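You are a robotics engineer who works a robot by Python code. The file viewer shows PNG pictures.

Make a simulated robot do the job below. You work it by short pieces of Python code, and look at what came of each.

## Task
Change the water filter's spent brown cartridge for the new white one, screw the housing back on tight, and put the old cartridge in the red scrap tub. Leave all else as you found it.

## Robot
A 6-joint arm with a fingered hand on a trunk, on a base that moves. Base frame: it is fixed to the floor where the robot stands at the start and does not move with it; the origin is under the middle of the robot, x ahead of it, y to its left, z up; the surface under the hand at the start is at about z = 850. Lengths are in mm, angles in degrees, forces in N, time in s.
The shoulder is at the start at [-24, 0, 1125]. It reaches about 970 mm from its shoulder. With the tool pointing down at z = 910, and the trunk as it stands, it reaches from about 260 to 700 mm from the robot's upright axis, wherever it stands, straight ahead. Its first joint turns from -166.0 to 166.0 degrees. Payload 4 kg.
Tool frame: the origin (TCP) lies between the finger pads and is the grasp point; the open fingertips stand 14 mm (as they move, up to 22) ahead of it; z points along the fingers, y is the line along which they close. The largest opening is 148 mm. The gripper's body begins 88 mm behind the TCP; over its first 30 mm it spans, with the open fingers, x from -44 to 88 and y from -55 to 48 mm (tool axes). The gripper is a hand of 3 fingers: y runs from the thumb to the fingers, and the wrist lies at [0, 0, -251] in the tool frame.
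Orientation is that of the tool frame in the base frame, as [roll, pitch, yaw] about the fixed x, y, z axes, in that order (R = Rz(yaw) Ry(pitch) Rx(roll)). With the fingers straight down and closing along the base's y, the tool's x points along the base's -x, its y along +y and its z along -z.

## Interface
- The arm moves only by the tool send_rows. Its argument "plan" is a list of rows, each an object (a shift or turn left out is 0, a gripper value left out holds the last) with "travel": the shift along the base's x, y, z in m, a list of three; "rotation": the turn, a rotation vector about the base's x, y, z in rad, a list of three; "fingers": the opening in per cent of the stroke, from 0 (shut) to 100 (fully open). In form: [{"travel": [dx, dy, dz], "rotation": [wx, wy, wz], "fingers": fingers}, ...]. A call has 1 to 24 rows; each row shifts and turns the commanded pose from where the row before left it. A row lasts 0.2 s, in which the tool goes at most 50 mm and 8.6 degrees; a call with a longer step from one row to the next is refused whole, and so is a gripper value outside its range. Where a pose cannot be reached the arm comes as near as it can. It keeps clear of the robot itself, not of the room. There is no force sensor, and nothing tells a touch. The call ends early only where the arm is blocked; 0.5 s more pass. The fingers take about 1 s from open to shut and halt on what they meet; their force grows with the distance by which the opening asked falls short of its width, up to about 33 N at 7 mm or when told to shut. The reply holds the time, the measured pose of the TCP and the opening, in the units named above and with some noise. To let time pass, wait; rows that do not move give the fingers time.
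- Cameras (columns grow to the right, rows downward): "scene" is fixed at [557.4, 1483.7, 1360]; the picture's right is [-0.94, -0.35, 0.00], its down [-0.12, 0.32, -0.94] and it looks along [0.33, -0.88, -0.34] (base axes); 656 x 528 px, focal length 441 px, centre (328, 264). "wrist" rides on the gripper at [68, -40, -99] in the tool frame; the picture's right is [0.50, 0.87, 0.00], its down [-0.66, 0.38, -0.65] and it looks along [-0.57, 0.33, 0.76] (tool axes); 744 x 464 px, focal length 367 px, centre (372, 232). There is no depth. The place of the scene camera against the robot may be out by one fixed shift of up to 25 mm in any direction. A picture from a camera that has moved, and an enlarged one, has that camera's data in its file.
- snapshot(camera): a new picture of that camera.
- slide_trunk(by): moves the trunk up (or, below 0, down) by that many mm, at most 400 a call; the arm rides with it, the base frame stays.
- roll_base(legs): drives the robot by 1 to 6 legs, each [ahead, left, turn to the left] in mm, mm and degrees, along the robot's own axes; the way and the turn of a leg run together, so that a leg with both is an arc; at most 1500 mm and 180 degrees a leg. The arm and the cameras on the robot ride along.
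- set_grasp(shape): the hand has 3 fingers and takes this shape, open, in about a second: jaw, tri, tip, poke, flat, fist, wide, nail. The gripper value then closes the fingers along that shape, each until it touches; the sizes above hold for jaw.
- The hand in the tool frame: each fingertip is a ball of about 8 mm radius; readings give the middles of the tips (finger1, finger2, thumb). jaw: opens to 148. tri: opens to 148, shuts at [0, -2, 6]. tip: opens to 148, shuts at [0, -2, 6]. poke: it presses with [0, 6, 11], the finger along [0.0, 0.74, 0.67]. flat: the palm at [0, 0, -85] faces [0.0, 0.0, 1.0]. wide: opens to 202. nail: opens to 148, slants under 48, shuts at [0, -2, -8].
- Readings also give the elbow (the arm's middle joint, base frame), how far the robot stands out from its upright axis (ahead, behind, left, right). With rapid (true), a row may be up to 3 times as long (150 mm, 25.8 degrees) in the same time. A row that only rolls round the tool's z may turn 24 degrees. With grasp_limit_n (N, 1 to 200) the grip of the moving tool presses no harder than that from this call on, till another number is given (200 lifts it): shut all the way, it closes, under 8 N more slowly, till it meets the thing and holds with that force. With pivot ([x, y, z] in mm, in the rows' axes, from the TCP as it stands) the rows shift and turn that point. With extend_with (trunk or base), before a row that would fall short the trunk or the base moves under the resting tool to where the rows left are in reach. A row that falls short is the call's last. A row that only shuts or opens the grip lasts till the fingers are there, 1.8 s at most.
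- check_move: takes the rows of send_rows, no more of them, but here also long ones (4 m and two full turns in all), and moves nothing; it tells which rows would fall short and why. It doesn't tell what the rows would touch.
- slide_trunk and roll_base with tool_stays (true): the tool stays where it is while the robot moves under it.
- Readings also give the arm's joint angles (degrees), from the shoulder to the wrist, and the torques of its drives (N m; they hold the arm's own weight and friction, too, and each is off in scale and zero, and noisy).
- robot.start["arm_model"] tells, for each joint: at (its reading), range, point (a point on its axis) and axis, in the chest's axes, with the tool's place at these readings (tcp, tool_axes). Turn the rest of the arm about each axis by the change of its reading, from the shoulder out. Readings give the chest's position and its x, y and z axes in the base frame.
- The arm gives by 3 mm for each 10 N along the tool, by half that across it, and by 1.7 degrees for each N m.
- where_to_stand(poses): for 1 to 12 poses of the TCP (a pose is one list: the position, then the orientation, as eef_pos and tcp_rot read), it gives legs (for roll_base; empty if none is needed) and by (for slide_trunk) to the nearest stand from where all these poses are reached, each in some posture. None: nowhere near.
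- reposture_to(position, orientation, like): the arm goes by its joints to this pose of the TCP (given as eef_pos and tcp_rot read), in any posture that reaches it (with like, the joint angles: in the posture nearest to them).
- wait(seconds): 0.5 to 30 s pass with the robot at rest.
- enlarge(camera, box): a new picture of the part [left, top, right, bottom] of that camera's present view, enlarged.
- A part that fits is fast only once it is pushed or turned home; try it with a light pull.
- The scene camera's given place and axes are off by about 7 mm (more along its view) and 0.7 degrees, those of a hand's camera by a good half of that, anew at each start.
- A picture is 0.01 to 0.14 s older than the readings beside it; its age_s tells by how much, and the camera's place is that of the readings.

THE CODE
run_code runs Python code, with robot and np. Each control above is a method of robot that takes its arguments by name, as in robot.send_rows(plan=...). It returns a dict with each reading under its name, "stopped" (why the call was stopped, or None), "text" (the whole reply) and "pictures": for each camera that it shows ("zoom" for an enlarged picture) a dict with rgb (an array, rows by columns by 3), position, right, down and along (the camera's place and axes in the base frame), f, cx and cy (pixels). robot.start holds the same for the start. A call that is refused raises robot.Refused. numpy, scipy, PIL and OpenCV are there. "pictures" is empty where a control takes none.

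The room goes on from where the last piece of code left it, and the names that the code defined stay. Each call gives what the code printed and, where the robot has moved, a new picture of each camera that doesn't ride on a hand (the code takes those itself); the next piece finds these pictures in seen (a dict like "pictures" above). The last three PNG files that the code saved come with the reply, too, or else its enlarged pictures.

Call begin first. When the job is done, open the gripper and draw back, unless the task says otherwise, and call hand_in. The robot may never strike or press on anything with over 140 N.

Request:
begin()

```text
The code runs in /workdir/runs/start0.
time: 0.0
eef_pos: [234.9, -252.8, 1107.3]
tcp_rot: [179.9, 0.0, -179.9]
width: 147.8
shape: jaw
fingertips: [[71.3, 41.2, 6.1], [-71.2, 40.3, 5.3], [-0.2, -81.8, 5.2]]
joint angles: [48.1, -4.2, 0.0, 119.3, 6.5, 60.0, -141.2]
joint torques: [0.37, -9.62, -0.24, -7.24, -0.02, -0.06, -0.07]
elbow: [32.6, -6.7, 1497.4]
trunk travel left (down, up): [-275.0, 42.0]
robot x, y, heading: [0.2, -3.1, -0.1]
stands out: [318.0, 278.0, 355.0, 344.0]
chest position: [-54.1, 0.2, 1130.6]
chest axes: [[0.9912, 0.0, -0.1322], [0.0, 1.0, 0.0], [0.1322, 0.0, 0.9912]]
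at 0 s; pictures: scene
```

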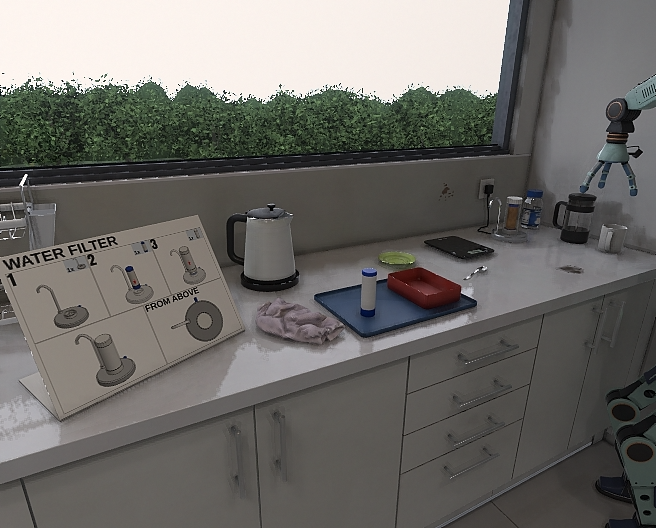

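```python
from PIL import Image
import json
print({k:v for k,v in robot.start.items() if k not in('pictures','text')})
def save(p,name):
    Image.fromarray(p['rgb']).save(name)
for i,b in enumerate([[0,200,260,430],[460,170,580,266],[300,230,500,350]]):
    r=robot.enlarge(camera='scene',box=b)
    save(r['pictures']['zoom'],f'z{i}.png')
```

```text
{'stopped': None, 'time': 0.0, 'eef_pos': [234.9, -252.8, 1107.3], 'tcp_rot': [179.9, 0.0, -179.9], 'width': 147.8, 'shape': 'jaw', 'fingertips': [[71.3, 41.2, 6.1], [-71.2, 40.3, 5.3], [-0.2, -81.8, 5.2]], 'joint angles': [48.1, -4.2, 0.0, 119.3, 6.5, 60.0, -141.2], 'joint torques': [0.37, -9.62, -0.24, -7.24, -0.02, -0.06, -0.07], 'elbow': [32.6, -6.7, 1497.4], 'trunk travel left (down, up)': [-275.0, 42.0], 'robot x, y, heading': [0.2, -3.1, -0.1], 'stands out': [318.0, 278.0, 355.0, 344.0], 'chest position': [-54.1, 0.2, 1130.6], 'chest axes': [[0.9912, 0.0, -0.1322], [0.0, 1.0, 0.0], [0.1322, 0.0, 0.9912]], 'arm_model': {'at': [48.12, -4.18, 0.0, 119.27, 6.54, 59.97, -141.16], 'range': [[-164.0, 164.0], [-84.0, 118.0], [0.0, 0.0], [2.0, 147.0], [-164.0, 164.0], [-115.0, 115.0], [-172.0, 172.0]], 'point': [[30.0, 0.0, -167.5], [30.0, 0.0, 0.0], [24.5, 6.1, 112.0], [37.1, -7.9, 376.2], [114.7, -94.5, 363.7], [256.8, -253.0, 264.1], [266.1, -253.0, 194.7]], 'axis': [[0.0, 0.0, -1.0], [0.7445, 0.6676, 0.0], [0.0, 0.0, 0.0], [0.7445, 0.6676, 0.0], [0.6046, -0.6743, -0.424], [0.7719, 0.6272, 0.1032], [0.1326, 0.0, -0.9912]], 'slides': [False, False, False, False, False, False, False], 'tcp': [290.0, -253.0, 15.6], 'tool_axes': [[-0.9912, -0.0001, -0.1326], [-0.0001, 1.0, -0.0001], [0.1326, 0.0, -0.9912]]}}
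at 0 s; pictures: z0.png, z1.png, z2.png
```

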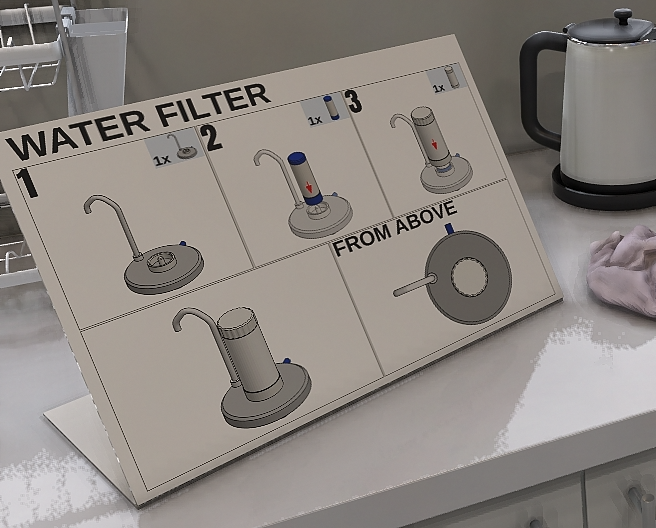

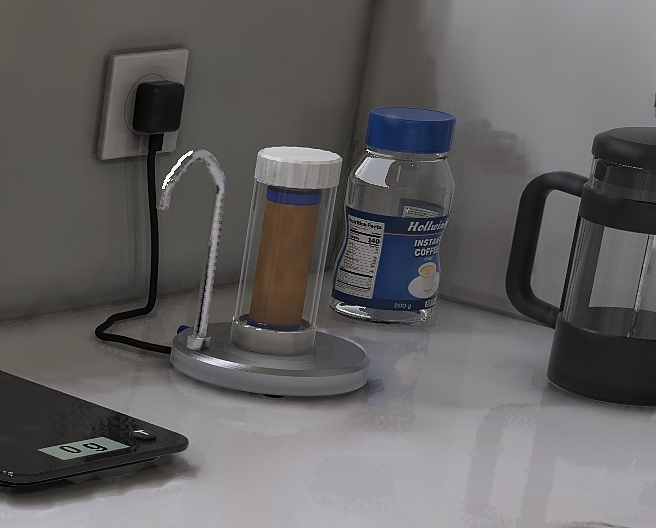

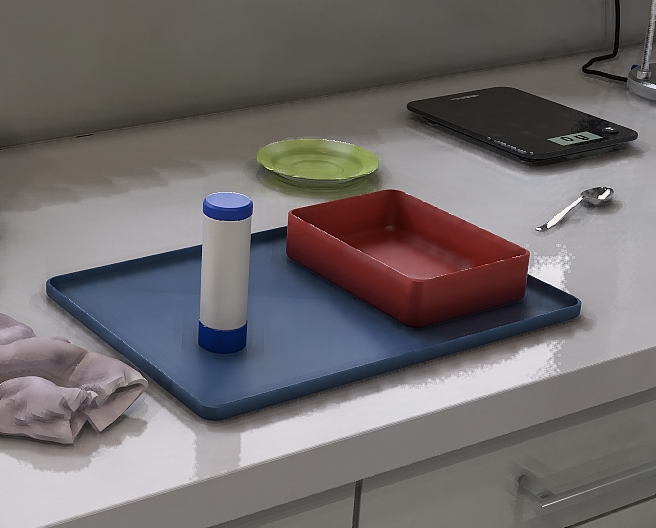

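```python
def ray(p,u,v):
    d=np.array(p['along'])+np.array(p['right'])*(u-p['cx'])/p['f']+np.array(p['down'])*(v-p['cy'])/p['f']
    return np.array(p['position'],float),d/np.linalg.norm(d)
def onz(p,u,v,z):
    o,d=ray(p,u,v); return o+d*(z-o[2])/d[2]
def proj(p,P):
    q=np.array(P,float)-np.array(p['position']); z=q@np.array(p['along'])
    return np.array([p['cx']+p['f']*(q@np.array(p['right']))/z,p['cy']+p['f']*(q@np.array(p['down']))/z])
S=robot.start['pictures']['scene']
print({k:v for k,v in S.items() if k!='rgb'})
for n,(u,v) in dict(filter=(510,238),cart=(368,314),tub=(424,297),jar=(530,227),press=(574,240),mug=(610,250),edge1=(0,465),edge2=(410,340),edge3=(656,268),scale=(459,250),back=(400,238),corner=(541,224),spoon=(475,273),kettle=(270,285)).items():
    print(n,onz(S,u,v,850).round())
for i,b in enumerate([[10,225,120,335],[100,215,220,315],[60,290,240,400]]):
    r=robot.enlarge(camera='scene',box=b)
    save(r['pictures']['zoom'],f'z{i}.png')
```

```text
{'position': array([ 557.4, 1483.7, 1360. ]), 'right': array([-0.9356, -0.3529,  0.    ]), 'down': array([-0.1209,  0.3206, -0.9395]), 'along': array([ 0.3316, -0.879 , -0.3427]), 'f': 440.8, 'cx': 328.0, 'cy': 264.0, 'age_s': 0.038}
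filter [ 473. -369.  850.]
cart [822. 491. 850.]
tub [704. 333. 850.]
jar [ 389. -580.  850.]
press [ 236. -429.  850.]
mug [ 129. -334.  850.]
edge1 [1201. 1173.  850.]
edge2 [696. 585. 850.]
edge3 [  26. -170.  850.]
scale [ 651. -137.  850.]
back [ 887. -213.  850.]
corner [ 340. -653.  850.]
spoon [582.  88. 850.]
kettle [1148.  408.  850.]
at 0 s; pictures: z0.png, z1.png, z2.png
```

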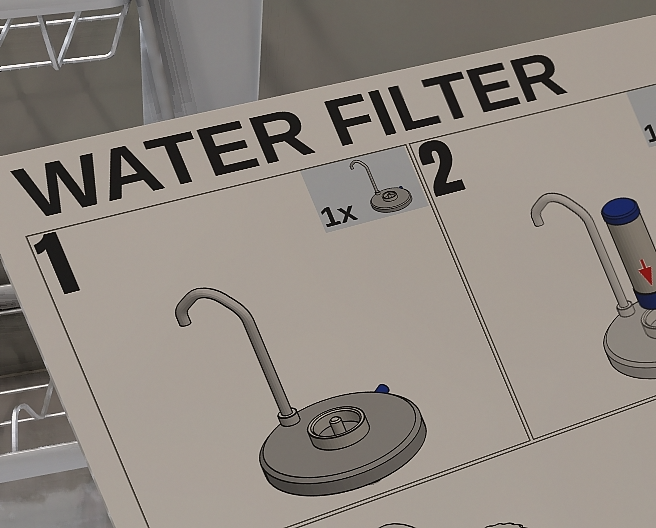

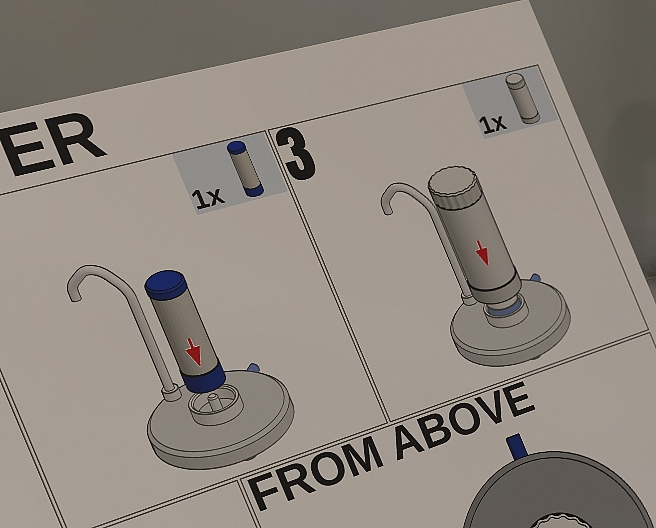

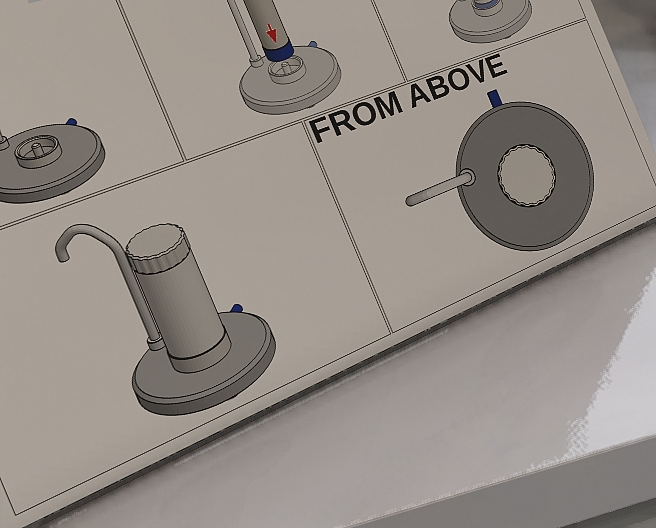

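```python
r=robot.snapshot(camera='wrist'); W0=r['pictures']['wrist']; save(W0,'w0.png')
print({k:v for k,v in W0.items() if k!='rgb'})
r=robot.enlarge(camera='scene',box=[456,60,656,260]); save(r['pictures']['zoom'],'z0.png')
r=robot.enlarge(camera='scene',box=[456,328,656,528]); save(r['pictures']['zoom'],'z1.png')
```

```text
{'position': array([ 166.7, -292.4, 1205.6]), 'right': array([-0.5007,  0.8657, -0.    ]), 'down': array([0.6543, 0.3784, 0.6547]), 'along': array([ 0.5668,  0.3279, -0.7559]), 'f': 366.6, 'cx': 372.0, 'cy': 232.0, 'age_s': 0.033}
at 0 s; pictures: w0.png, z0.png, z1.png
```

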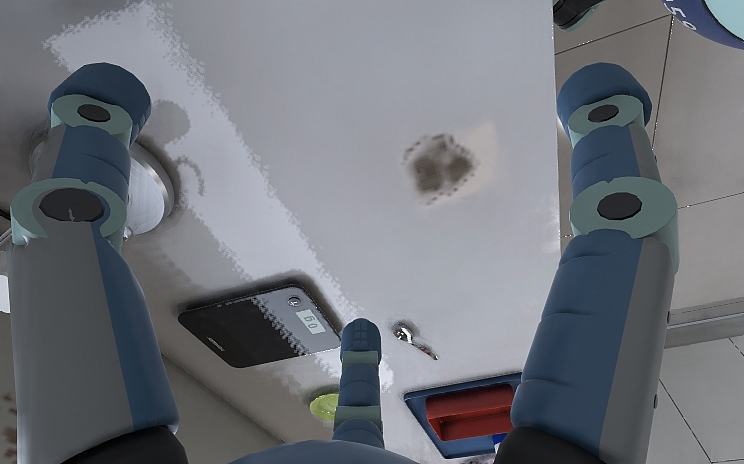

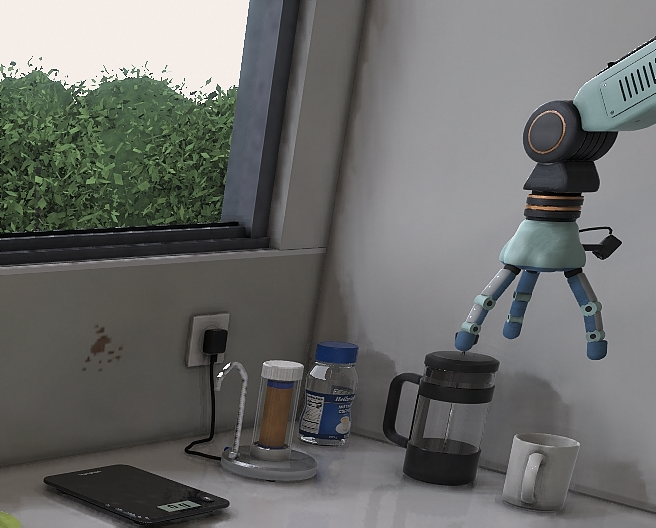

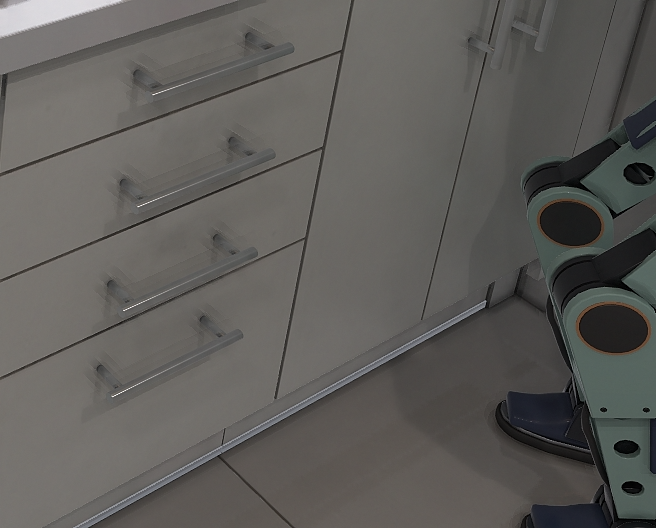

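```python
for n,(u,v) in dict(e1=(553,10),e2=(557,130),e3=(560,260),filt_edge=(175,185),spoon=(403,332),stain=(440,165),scale_btn=(294,302),traycorner=(405,396),plate=(328,404)).items():
    print(n,onz(W0,u,v,850).round())
for n,(u,v) in dict(stain=(571,269),spoon=(482,269),plate=(397,260),traycorner=(477,303)).items():
    print(n,onz(S,u,v,850).round())
for n,(u,v) in dict(toe1=(456+497/3.28,328+420/2.64),).items():
    print(n,onz(S,u,v,0).round())
from scipy.spatial.transform import Rotation as Rot
R=Rot.from_euler('xyz',robot.start['tcp_rot'],degrees=True).as_matrix()
for t in robot.start['fingertips']:
    P=np.array(robot.start['eef_pos'])+R@np.array(t); print(P.round(),proj(S,P).round(1),proj(W0,P).round(1))
print(r['pictures']['zoom'].keys(), {k:v for k,v in r['pictures']['zoom'].items() if k!='rgb'})
r=robot.enlarge(camera='scene',box=[566,130,656,202]); Z=r['pictures']['zoom']; save(Z,'z0.png')
for t in robot.start['fingertips']:
    P=np.array(robot.start['eef_pos'])+R@np.array(t); print(P.round(),proj(Z,P).round(1))
```

```text
e1 [ 143. -130.  850.]
e2 [217. -42. 850.]
e3 [348. 111. 850.]
filt_edge [ 485. -371.  850.]
spoon [600.  18. 850.]
stain [ 311. -122.  850.]
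scale_btn [ 617. -171.  850.]
traycorner [792. 149. 850.]
plate [907.  26. 850.]
stain [290. -60. 850.]
spoon [562.  42. 850.]
plate [842.  53. 850.]
traycorner [563. 322. 850.]
toe1 [ 21. -80.   0.]
[ 164. -212. 1101.] [622.3 187. ] [625.   90.9]
[ 306. -212. 1102.] [573.7 184.1] [371.  339.2]
[ 235. -335. 1102.] [591.1 179.9] [120.7  93.8]
dict_keys(['position', 'right', 'down', 'along', 'f', 'cx', 'cy', 'age_s', 'rgb']) {'position': array([ 557.4, 1483.7, 1360. ]), 'right': array([-0.9356, -0.3529,  0.    ]), 'down': array([-0.1209,  0.3206, -0.9395]), 'along': array([ 0.3316, -0.879 , -0.3427]), 'f': 1163.8, 'cx': -209.9, 'cy': -169.0, 'age_s': 0.038}
[ 164. -212. 1101.] [410.1 417.3]
[ 306. -212. 1102.] [ 56.  396.1]
[ 235. -335. 1102.] [183.2 365. ]
at 0 s; pictures: z0.png
```

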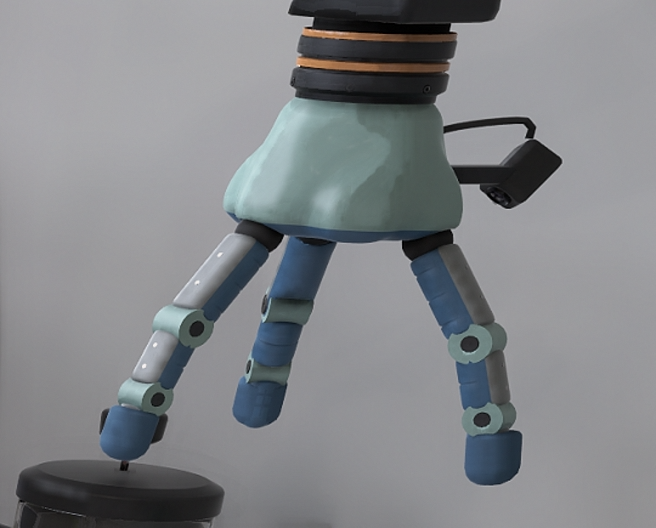

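```python
import cv2, time
from scipy.spatial.transform import Rotation as Rot
last=dict(robot.start)
def upd(r):
    global last
    if 'eef_pos' in r: last=r
    return r
def pose(r=None):
    r=r or last
    return np.array(r['eef_pos'],float),Rot.from_euler('xyz',r['tcp_rot'],degrees=True).as_matrix()
def show(r=None):
    r=r or last
    print('t',r['time'],'pos',r['eef_pos'],'rot',r['tcp_rot'],'w',r['width'],'q',r['joint angles'],'tq',r['joint torques'],'stop',r['stopped'])
cmdP,cmdR=pose()
def Rdown(az):
    # tool straight down; az = azimuth (deg) of tool +y in base frame
    a=np.radians(az); y=np.array([np.cos(a),np.sin(a),0]); z=np.array([0,0,-1.]); return np.c_[np.cross(y,z),y,z]
def rows_between(P0,R0,P1,R1,step=35,astep=7,fingers=None):
    dp=np.array(P1,float)-P0; rv=Rot.from_matrix(R1@R0.T).as_rotvec()
    n=int(max(1,np.ceil(np.linalg.norm(dp)/step),np.ceil(np.degrees(np.linalg.norm(rv))/astep)))
    rows=[]
    for i in range(n):
        row={'travel':list(dp/n/1000),'rotation':list(rv/n)}
        if fingers is not None: row['fingers']=fingers
        rows.append(row)
    return rows
def send(rows,**kw):
    global cmdP,cmdR
    for i in range(0,len(rows),24):
        ch=rows[i:i+24]
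        r=upd(robot.send_rows(plan=ch,**kw))
        for row in ch:
            cmdP=cmdP+np.array(row.get('travel',[0,0,0]))*1000
            cmdR=Rot.from_rotvec(row.get('rotation',[0,0,0])).as_matrix()@cmdR
        if r['stopped']:
            print('STOPPED',r['stopped']); cmdP,cmdR=pose(); break
    return r
def sync():
    global cmdP,cmdR
    cmdP,cmdR=pose()
def goto(P,R=None,step=35,astep=7,fingers=None,**kw):
    R=cmdR if R is None else R
    return send(rows_between(cmdP,cmdR,P,R,step,astep,fingers),**kw)
def check(P,R=None):
    R=cmdR if R is None else R
    r=robot.check_move(plan=rows_between(cmdP,cmdR,P,R,1e4,170)); return r['text']
shots={}
def snap(name,cam='wrist'):
    r=robot.snapshot(camera=cam); p=r['pictures'][cam]; p['tool']=pose(r if 'eef_pos' in r else None); shots[name]=p; save(p,name+'.png'); return p
def zoom(name,cam,box):
    r=robot.enlarge(camera=cam,box=[int(b) for b in box]); p=r['pictures']['zoom']; p['tool']=pose(r if 'eef_pos' in r else None); shots[name]=p; save(p,name+'.png'); return p
W0['tool']=pose(robot.start); shots['w0']=W0
print(Rdown(90).round(2),cmdR.round(2))
print(check([330,-280,1130],Rdown(20)))
r=goto([330,-280,1130],Rdown(20)); show(); print(r['text'])
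p=snap('w1')
```

```text
[[-1.  0.  0.]
 [ 0.  1.  0.]
 [ 0.  0. -1.]] [[-1. -0. -0.]
 [-0.  1.  0.]
 [ 0.  0. -1.]]
every row is in reach
fingertips at the last pose, as now bent (base frame): [[345.0, -199.0, 1123.0], [393.0, -333.0, 1123.0], [253.0, -308.0, 1123.0]]
t 2.7 pos [330.6, -280.2, 1128.5] rot [-179.6, -0.3, 110.2] w 147.8 q [41.3, 7.1, 0.0, 100.3, 5.2, 67.2, -63.2] tq [0.76, -14.21, -0.31, -7.07, 0.04, -0.07, -0.07] stop None
time: 2.7
eef_pos: [330.6, -280.2, 1128.5]
tcp_rot: [-179.6, -0.3, 110.2]
width: 147.8
shape: jaw
fingertips: [[71.3, 41.2, 6.1], [-71.2, 40.3, 5.3], [-0.2, -81.8, 5.2]]
joint angles: [41.3, 7.1, 0.0, 100.3, 5.2, 67.2, -63.2]
joint torques: [0.76, -14.21, -0.31, -7.07, 0.04, -0.07, -0.07]
elbow: [88.1, -56.6, 1479.6]
joints allow a turn about the tool's z of: [230.0, -110.0]
trunk travel left (down, up): [-275.0, 42.0]
robot x, y, heading: [0.2, -3.1, -0.1]
stands out: [405.0, 278.0, 355.0, 345.0]
chest position: [-54.0, 0.1, 1130.6]
chest axes: [[0.9912, 0.0, -0.1323], [0.0, 1.0, 0.0], [0.1323, 0.0, 0.9912]]
at 3 s; pictures: scene, w1.png
```

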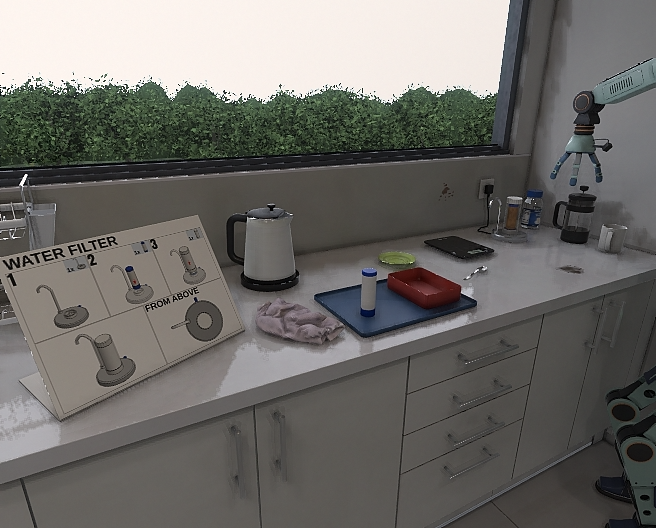

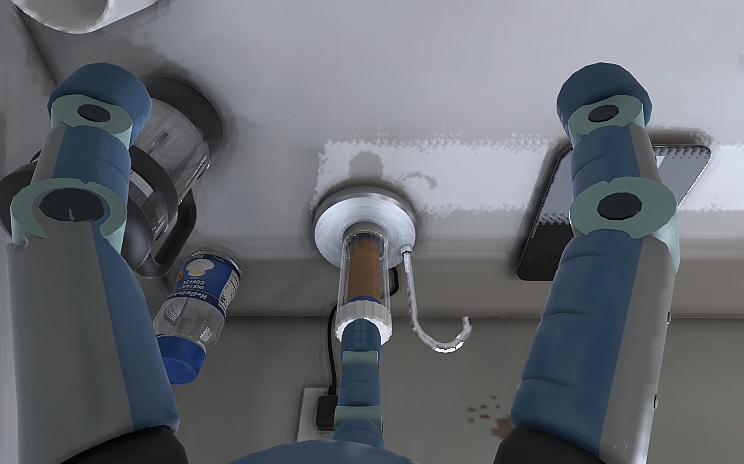

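```python
p=zoom('w1z','wrist',[250,170,506,370])
print({k:v for k,v in p.items() if k!='rgb'})
r=zoom('s1z','scene',[535,130,625,202])
goto([350,-330,1160],Rdown(20)); show()
p=snap('w2')
```

```text
{'position': array([ 269.8, -231.3, 1227.1]), 'right': array([ 0.6418,  0.7669, -0.0042]), 'down': array([ 0.5857, -0.4865,  0.6484]), 'along': array([ 0.4951, -0.4186, -0.7614]), 'f': 850.5, 'cx': 358.1, 'cy': 143.8, 'age_s': 0.044, 'tool': (array([ 330.6, -280.2, 1128.5]), array([[-0.34529347,  0.93845753, -0.00835979],
       [ 0.93848016,  0.34532409,  0.00250318],
       [ 0.00523596, -0.00698116, -0.99996192]]))}
t 3.6 pos [349.8, -330.2, 1161.3] rot [-179.6, 0.0, 109.8] w 147.8 q [44.7, 13.4, 0.0, 86.5, 5.3, 74.9, -65.6] tq [0.6, -15.68, -0.5, -7.49, -0.11, -0.09, -0.01] stop None
at 4 s; pictures: scene, w1z.png, s1z.png, w2.png
```

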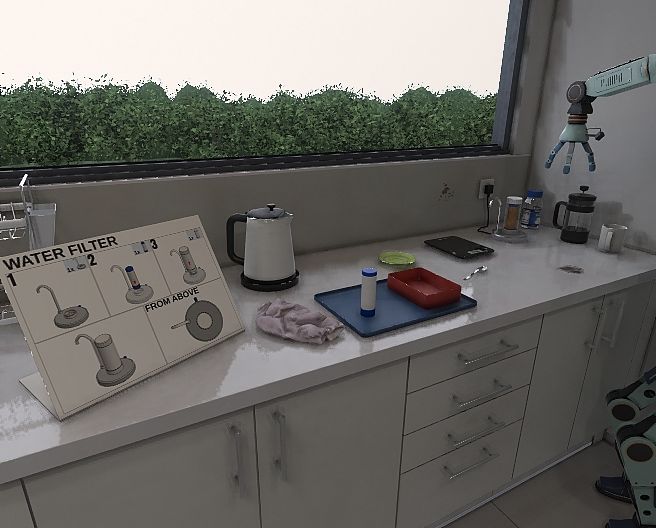

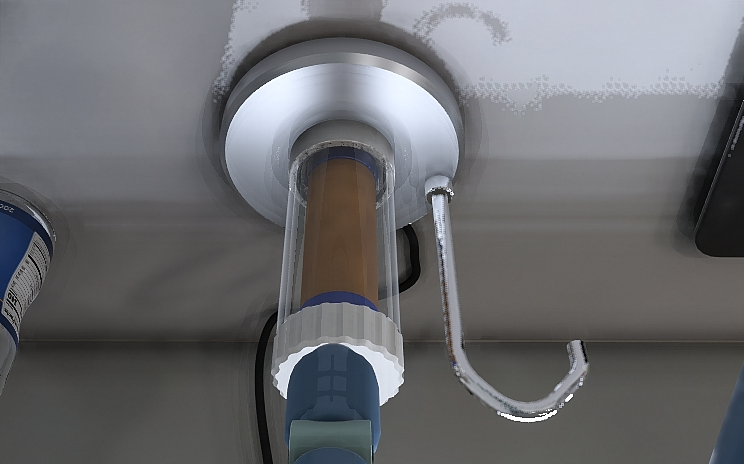

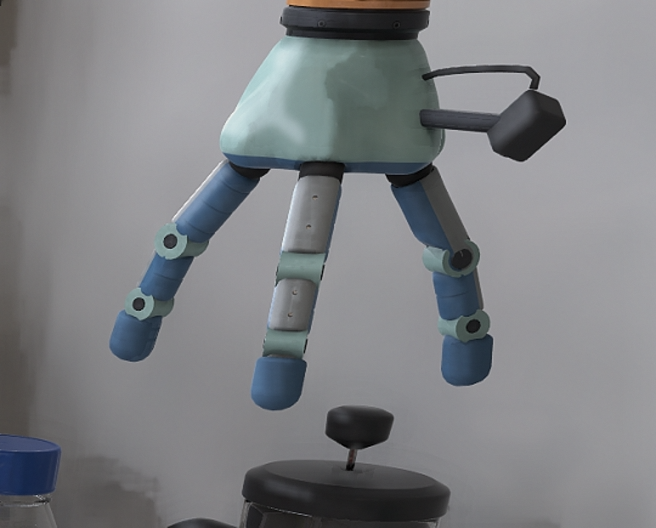

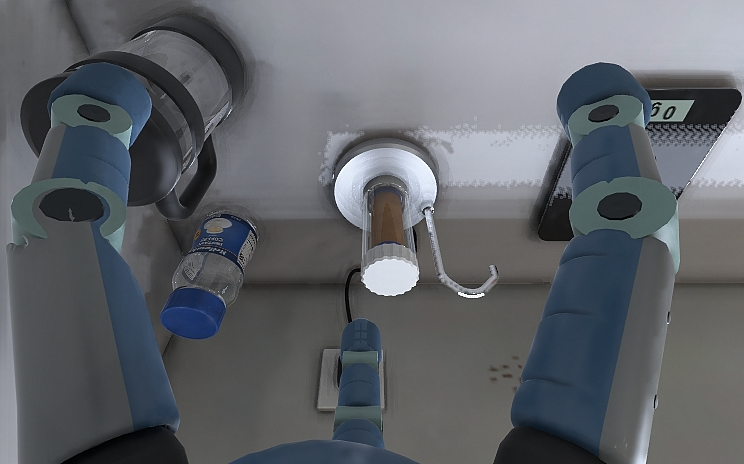

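```python
p=zoom('w2z','wrist',[310,125,530,315])
goto([440,-300,1160],Rdown(-15)); show()
p=snap('w3')
def tri(obs):
    A=np.zeros((3,3)); b=np.zeros(3)
    for p,u,v in obs:
        o,d=ray(p,u,v); M=np.eye(3)-np.outer(d,d); A+=M; b+=M@o
    P=np.linalg.solve(A,b)
    return P,[ (proj(p,P)-[u,v]).round(1) for p,u,v in obs]
print(onz(shots['w2'],386,187,870),onz(shots['w1z'],342,147,870))
```

```text
t 5.1 pos [441.0, -300.9, 1159.7] rot [-179.9, 0.0, 74.6] w 147.8 q [35.3, 21.3, 0.0, 73.5, 4.4, 79.2, -20.6] tq [0.83, -19.01, -0.28, -7.64, -0.02, -0.01, -0.09] stop None
[ 497.46282808 -435.73276453  870.        ] [ 498.09489407 -435.9696614   870.        ]
at 5 s; pictures: scene, w2z.png, w3.png
```

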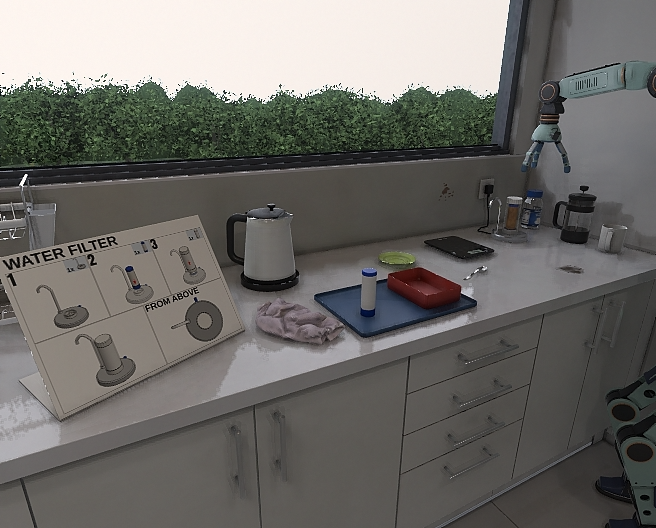

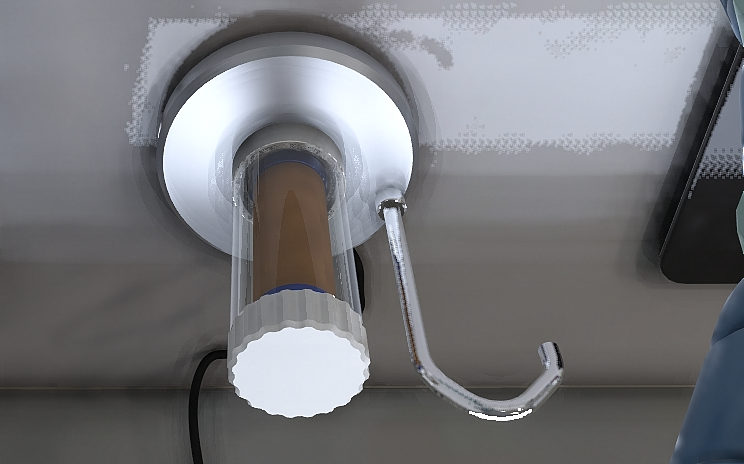

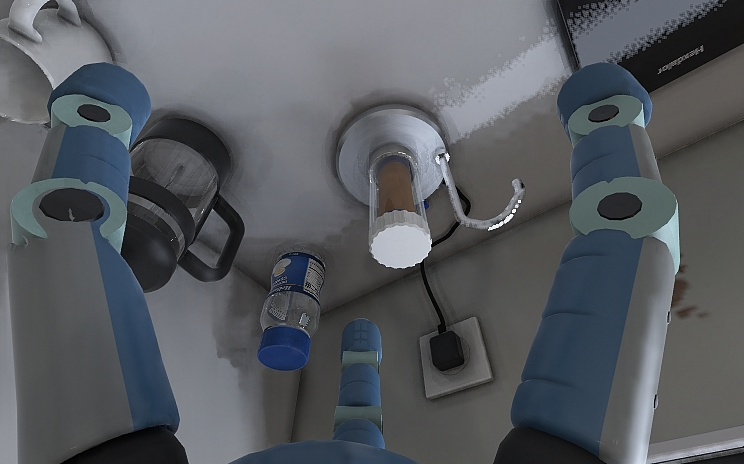

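```python
p=zoom('w3z','wrist',[310,95,550,285])
sh=shots
print('cap',tri([(sh['w2z'],300,372),(sh['w3'],401,246.5)]))
print('spout tip',tri([(sh['w2z'],547,345),(sh['w3'],517,181),(sh['w1z'],575,343)]))
print('spout foot',tri([(sh['w2z'],392,207),(sh['w3'],443,159),(sh['w1z'],440,191)]))
print('jar lid',tri([(sh['w2'],189,322),(sh['w3'],282,357)]))
print('socket corner',tri([(sh['w2'],318,411),(sh['w3'],427,399)]))
print('socket corner low',tri([(sh['w2'],322,349),(sh['w3'],419,337)]))
print('room corner',tri([(sh['w2'],205,283),(sh['w3'],305,312)]))
for n,(k,u,v) in dict(wall1=('w2',300,283),wall2=('w2',550,284),wall3=('w3',700,144),wall4=('w3',470,243)).items():
    P=onz(sh[k],u,v,850); print(n,P.round(),'n=',(P[0]*.762-P[1]*.648).round(),'s=',(P[0]*.648+P[1]*.762).round())
```

```text
cap (array([ 501.73166806, -437.49703368, 1017.48088467]), [array([ 1.4, -4. ]), array([0.2, 1.8])])
spout tip (array([ 589.72844235, -366.35335637,  981.72024782]), [array([ 1.1, -3.4]), array([0.1, 2. ]), array([ 0.7, -0.2])])
spout foot (array([ 553.76745333, -411.10291791,  878.87676414]), [array([ 0. , -3.3]), array([0.6, 0.1]), array([-0.9,  2.3])])
jar lid (array([ 416.21544148, -653.09743833, 1017.41561102]), [array([ 0.6, -1.4]), array([0. , 1.3])])
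socket corner (array([ 587.89907968, -618.16958958, 1065.42473134]), [array([ 0.5, -1.9]), array([0.2, 2. ])])
socket corner low (array([ 590.13016852, -626.73358079,  977.74453988]), [array([ 0.6, -1.8]), array([0.2, 1.9])])
room corner (array([ 437.96590758, -722.95413804,  900.49948293]), [array([ 2. , -4.1]), array([-0.1,  4. ])])
wall1 [ 565. -674.  850.] n= 867.0 s= -148.0
wall2 [ 836. -355.  850.] n= 867.0 s= 271.0
wall3 [ 858. -326.  850.] n= 866.0 s= 307.0
wall4 [ 657. -549.  850.] n= 856.0 s= 7.0
at 5 s; pictures: w3z.png
```

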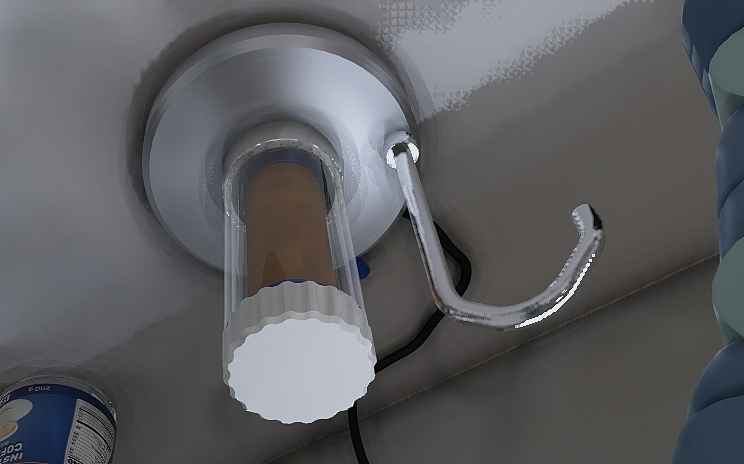

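```python
def eul(R): return list(Rot.from_matrix(R).as_euler('xyz',degrees=True))
for z in (1005,1060,1100,1130,1160):
    print(z,check([502,-437,z],Rdown(20)),'\n')
r=robot.where_to_stand(poses=[[502,-437,z]+eul(Rdown(20)) for z in (990,1160)]); print(r['text'])
r=robot.where_to_stand(poses=[[502,-437,z]+eul(Rdown(20)) for z in (990,1160)]+[[850,450,960]+eul(Rdown(20))]); print(r['text'])
```

```text
1005 every row is in reach
fingertips at the last pose, as now bent (base frame): [[516.0, -357.0, 999.0], [565.0, -490.0, 999.0], [425.0, -465.0, 999.0]] 

1060 every row is in reach
fingertips at the last pose, as now bent (base frame): [[516.0, -357.0, 1054.0], [565.0, -490.0, 1054.0], [425.0, -465.0, 1054.0]] 

1100 every row is in reach
fingertips at the last pose, as now bent (base frame): [[516.0, -357.0, 1094.0], [565.0, -490.0, 1094.0], [425.0, -465.0, 1094.0]] 

1130 would fall short: row 1 (row 1: the arm is stretched; short by 7.0 mm and 1.0 degrees; no clear posture reaches the last pose from here; it does with the base 100.0 mm ahead and 0.0 to the left; it does with the tool turned by [-6.0, -14.0, 0.0] degrees about the base axes; with extend_with the robot looks for a place from which the rows are in reach)
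fingertips at the last pose, as now bent (base frame): [[516.0, -357.0, 1124.0], [565.0, -490.0, 1124.0], [425.0, -465.0, 1124.0]] 

1160 would fall short: row 1 (row 1: the arm is stretched; short by 20.0 mm and 5.0 degrees; no clear posture reaches the last pose from here; it does with the base 71.0 mm ahead and -71.0 to the left; it does with the tool turned by [-13.0, -27.0, 0.0] degrees about the base axes; with extend_with the robot looks for a place from which the rows are in reach)
fingertips at the last pose, as now bent (base frame): [[516.0, -357.0, 1154.0], [565.0, -490.0, 1154.0], [425.0, -465.0, 1154.0]] 

legs: None
by: None
legs: None
by: None
at 5 s; pictures: scene
```

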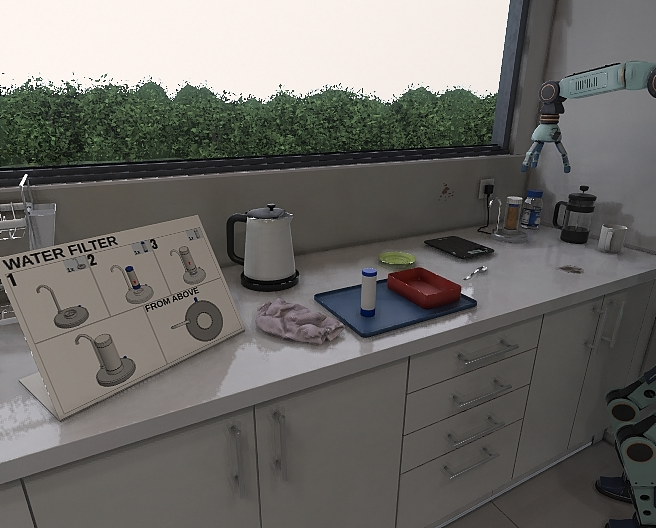

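```python
r=upd(robot.slide_trunk(by=42)); print(r['text']); sync()
for z in (1120,1130,1140,1150,1160):
    print(z,check([502,-437,z],Rdown(20)).split('\n')[0],'\n')
```

```text
time: 6.2
eef_pos: [436.7, -300.8, 1201.7]
tcp_rot: [-180.0, -0.1, 74.7]
width: 147.8
shape: jaw
fingertips: [[71.3, 41.2, 6.1], [-71.2, 40.3, 5.3], [-0.2, -81.8, 5.2]]
joint angles: [35.3, 21.7, 0.0, 77.6, 2.5, 77.4, -20.6]
joint torques: [-0.98, -16.15, -0.6, -7.38, -0.05, -0.14, -0.02]
elbow: [156.1, -99.2, 1493.4]
trunk travel left (down, up): [-317.0, 0.0]
robot x, y, heading: [-0.1, -3.1, -0.1]
stands out: [507.0, 260.0, 355.0, 390.0]
chest position: [-39.7, -0.3, 1170.3]
chest axes: [[0.9975, 0.0, -0.0701], [0.0, 1.0, 0.0], [0.0701, 0.0, 0.9975]]
1120 every row is in reach 

1130 every row is in reach 

1140 every row is in reach 

1150 every row is in reach 

1160 every row is in reach
at 6 s; pictures: scene
```

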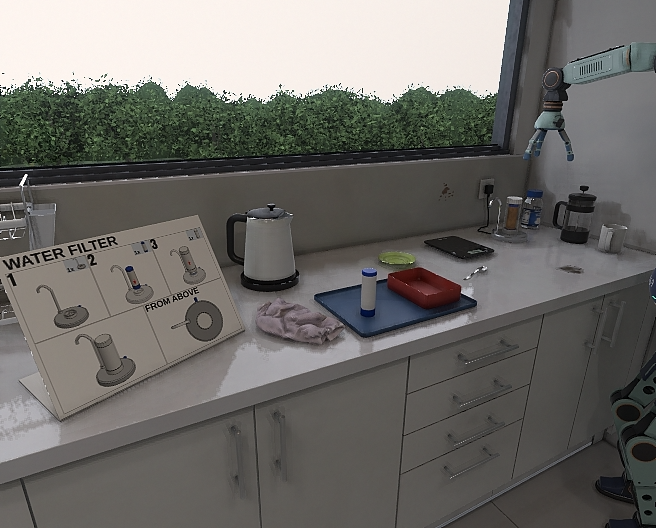

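```python
goto([470,-400,1150],Rdown(-15))
goto([502,-437,1090],Rdown(-15)); show()
print(last['text'].split('joints allow')[1].split('\n')[0])
p=snap('c0')
r=zoom('s2z','scene',[465,140,575,250])
```

```text
t 8.6 pos [505.5, -436.7, 1090.9] rot [-179.9, 0.1, 75.3] w 147.8 q [41.2, 51.1, 0.0, 44.3, 2.6, 81.6, -26.8] tq [0.31, -24.96, -0.62, -7.58, -0.08, 0.01, -0.01] stop None
 a turn about the tool's z of: [200.0, -140.0]
at 9 s; pictures: scene, c0.png, s2z.png
```

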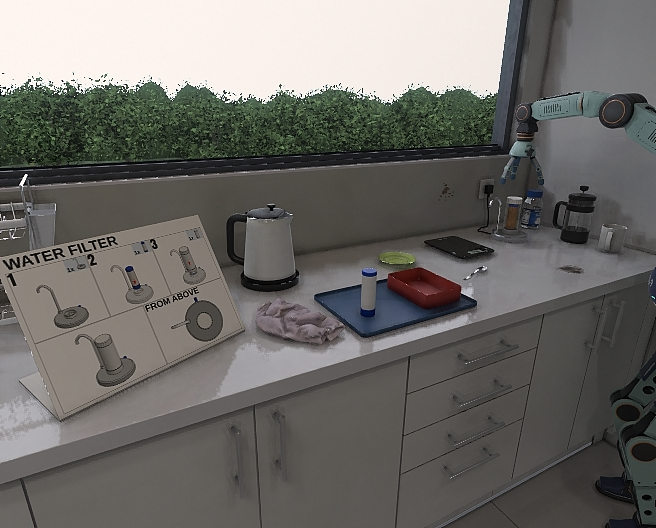

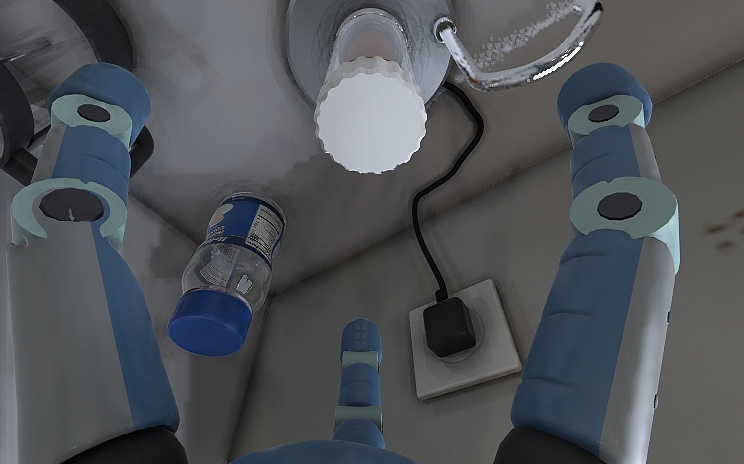

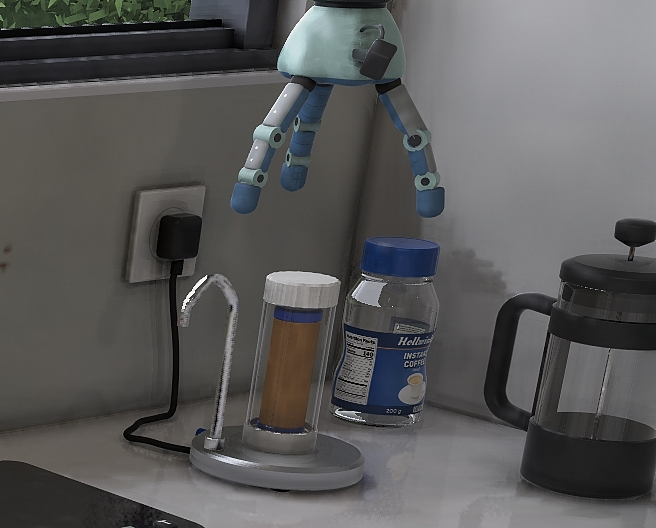

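```python
def azim(R=None):
    R=cmdR if R is None else R
    return np.degrees(np.arctan2(R[1,1],R[0,1]))
def spin(deg,step=20,dz=0,fingers=None,**kw):
    # turn about base +z (CCW from above positive); pure roll when dz==0
    if dz!=0: step=min(step,8)
    n=int(np.ceil(abs(deg)/step)); ax=-cmdR[:,2]
    rows=[{'rotation':list(ax*np.radians(deg)/n),'travel':[0,0,dz/n/1000]} for i in range(n)]
    if fingers is not None:
        for row in rows: row['fingers']=fingers
    return send(rows,**kw)
spin(60); show(); snap('c1')
spin(60); show(); snap('c2')
spin(-180); show(); snap('c3')
spin(-60); show(); snap('c4')
spin(-55); show(); snap('c5')
def mosaic(names,out,cols=2,scale=1):
    ims=[shots[n]['rgb'] for n in names]
    while len(ims)%cols: ims.append(np.zeros_like(ims[0]))
    M=np.vstack([np.hstack(ims[i:i+cols]) for i in range(0,len(ims),cols)])
    if scale!=1: M=cv2.resize(M,None,fx=scale,fy=scale,interpolation=cv2.INTER_AREA)
    Image.fromarray(M).save(out)
mosaic(['c1','c2','c3','c4'],'m.png')
```

```text
t 9.7 pos [506.4, -436.7, 1090.3] rot [-180.0, 0.1, 135.6] w 147.8 q [41.3, 50.8, 0.0, 44.9, 2.7, 81.0, -87.2] tq [0.88, -24.29, -0.3, -7.91, -0.09, 0.02, -0.01] stop None
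t 11.0 pos [505.6, -436.7, 1090.8] rot [-179.6, 0.1, -164.7] w 147.8 q [41.1, 50.7, 0.0, 45.3, 2.6, 80.6, -146.8] tq [1.44, -24.02, -0.44, -7.49, 0.05, -0.1, -0.08] stop None
t 13.3 pos [504.8, -437.4, 1091.2] rot [-179.9, 0.3, 14.8] w 147.8 q [41.2, 51.2, 0.0, 44.3, 2.5, 81.6, 33.7] tq [1.06, -25.33, -0.41, -7.59, 0.07, -0.09, -0.06] stop None
t 14.4 pos [504.2, -436.9, 1089.7] rot [-179.8, 0.4, -44.9] w 147.8 q [41.4, 51.6, 0.0, 43.6, 2.9, 82.1, 93.2] tq [0.59, -24.78, -0.62, -7.43, -0.04, -0.13, -0.08] stop None
t 15.4 pos [505.3, -437.5, 1090.0] rot [-179.9, 0.1, -100.0] w 147.8 q [41.3, 51.1, 0.0, 44.4, 2.9, 81.4, 148.5] tq [0.99, -25.17, -0.25, -7.5, 0.01, -0.15, -0.06] stop None
at 15 s; pictures: scene, c4.png, c5.png, m.png
```

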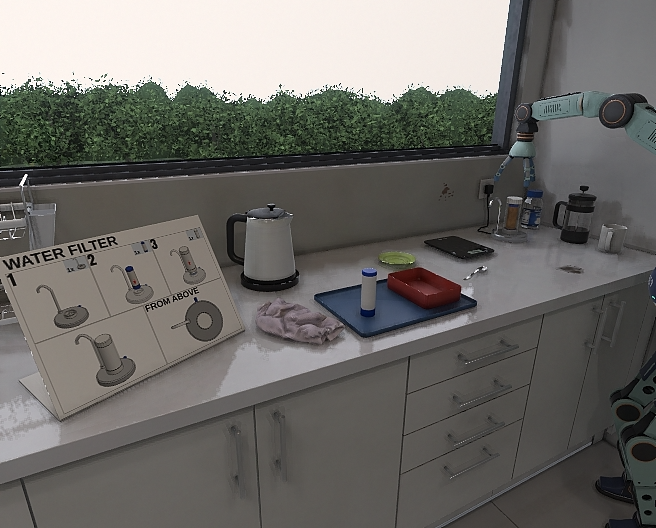

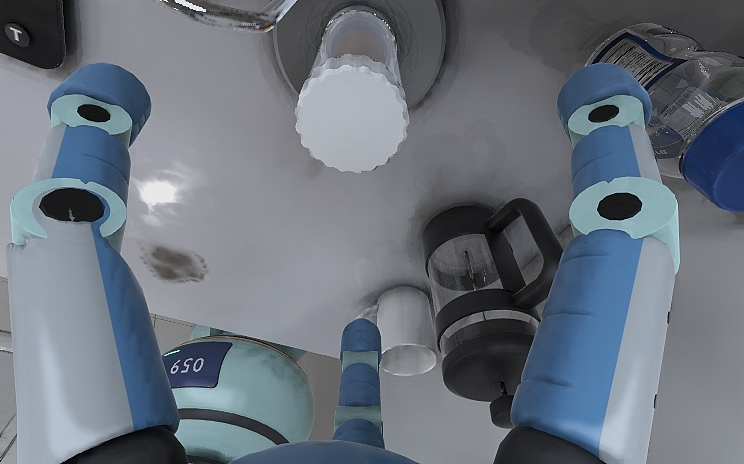

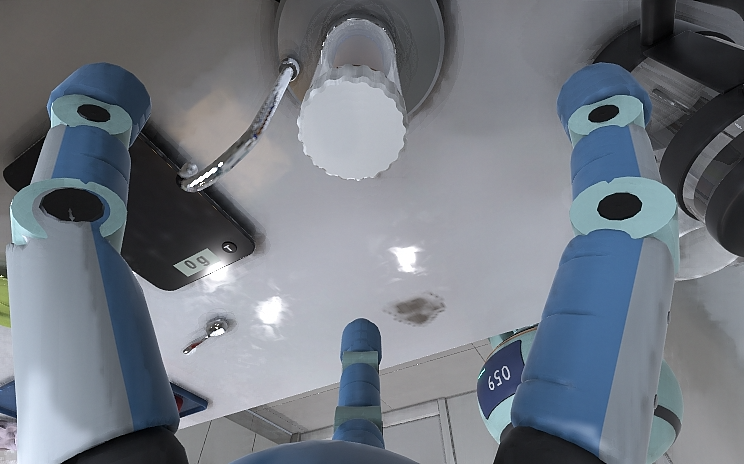

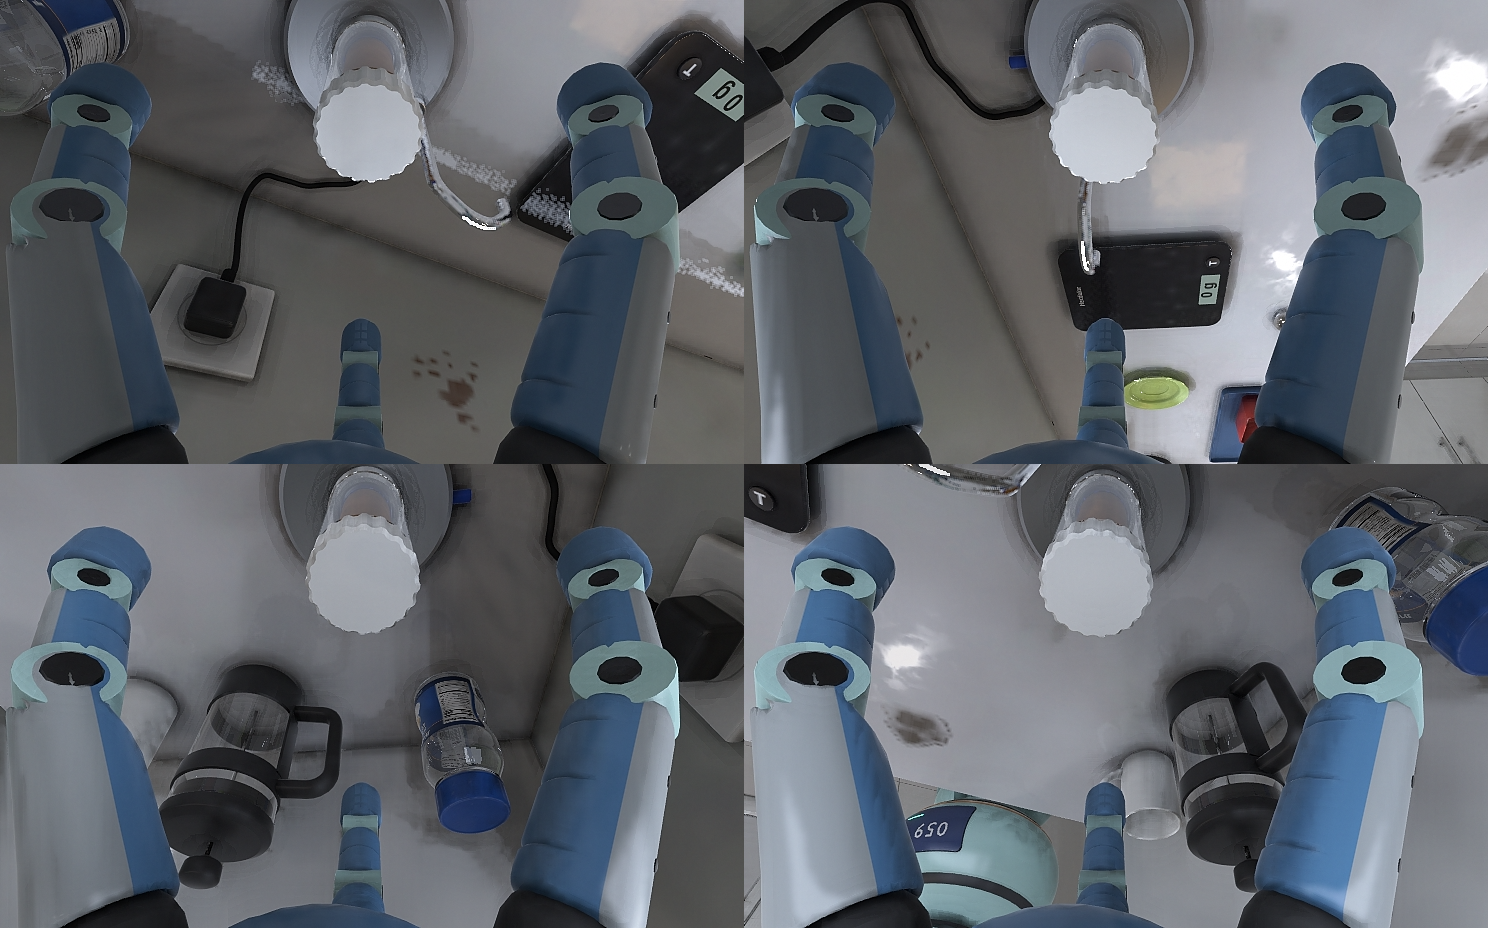

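```python
from scipy.optimize import least_squares
from scipy import ndimage as ndi
def capmask(p,seed,tol=9):
    g=cv2.GaussianBlur(p['rgb'].astype(np.float32),(0,0),0.8).mean(2)
    u,v=seed; m=np.median(g[v-8:v+8,u-8:u+8])
    M=g>m-tol
    M=ndi.binary_opening(M,iterations=3)
    L,_=ndi.label(M); M=ndi.binary_fill_holes(L==L[v,u]); return M
seeds=dict(c0=(371,123),c1=(369,131),c2=(360,133),c3=(363,120),c4=(352,122),c5=(352,130),w2z=(300,372),w3z=(301,371))
cont={}; tiles=[]
for k,s in seeds.items():
    M=capmask(shots[k],s); c=max(cv2.findContours(M.astype(np.uint8),cv2.RETR_EXTERNAL,cv2.CHAIN_APPROX_NONE)[0],key=len)[:,0,:].astype(float)
    cont[k]=c; im=shots[k]['rgb'].copy(); im[c[:,1].astype(int),c[:,0].astype(int)]=(255,0,0)
    tiles.append(cv2.resize(im[s[1]-90:s[1]+90,s[0]-90:s[0]+90],None,fx=2,fy=2,interpolation=cv2.INTER_NEAREST))
Image.fromarray(np.vstack([np.hstack(tiles[:4]),np.hstack(tiles[4:])])).save('m.png')
for k in seeds:
    p=shots[k]; P,R=p['tool']; print(k,(R.T@(p['position']-P)).round(2),(R.T@p['along']).round(4))
```

```text
c0 [ 67.78 -40.64 -98.05] [-0.5654  0.3257  0.7578]
c1 [ 69.98 -40.85 -99.22] [-0.5665  0.327   0.7564]
c2 [ 69.59 -39.66 -98.05] [-0.5652  0.3274  0.7573]
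c3 [ 68.19 -40.15 -96.79] [-0.5668  0.3257  0.7567]
c4 [ 69.95 -39.68 -97.95] [-0.5661  0.3276  0.7565]
c5 [ 68.71 -39.12 -98.35] [-0.5671  0.3269  0.7559]
w2z [ 67.49 -41.12 -98.12] [-0.5661  0.3281  0.7562]
w3z [ 67.8  -42.08 -98.63] [-0.565   0.3288  0.7566]
at 15 s; pictures: m.png
```

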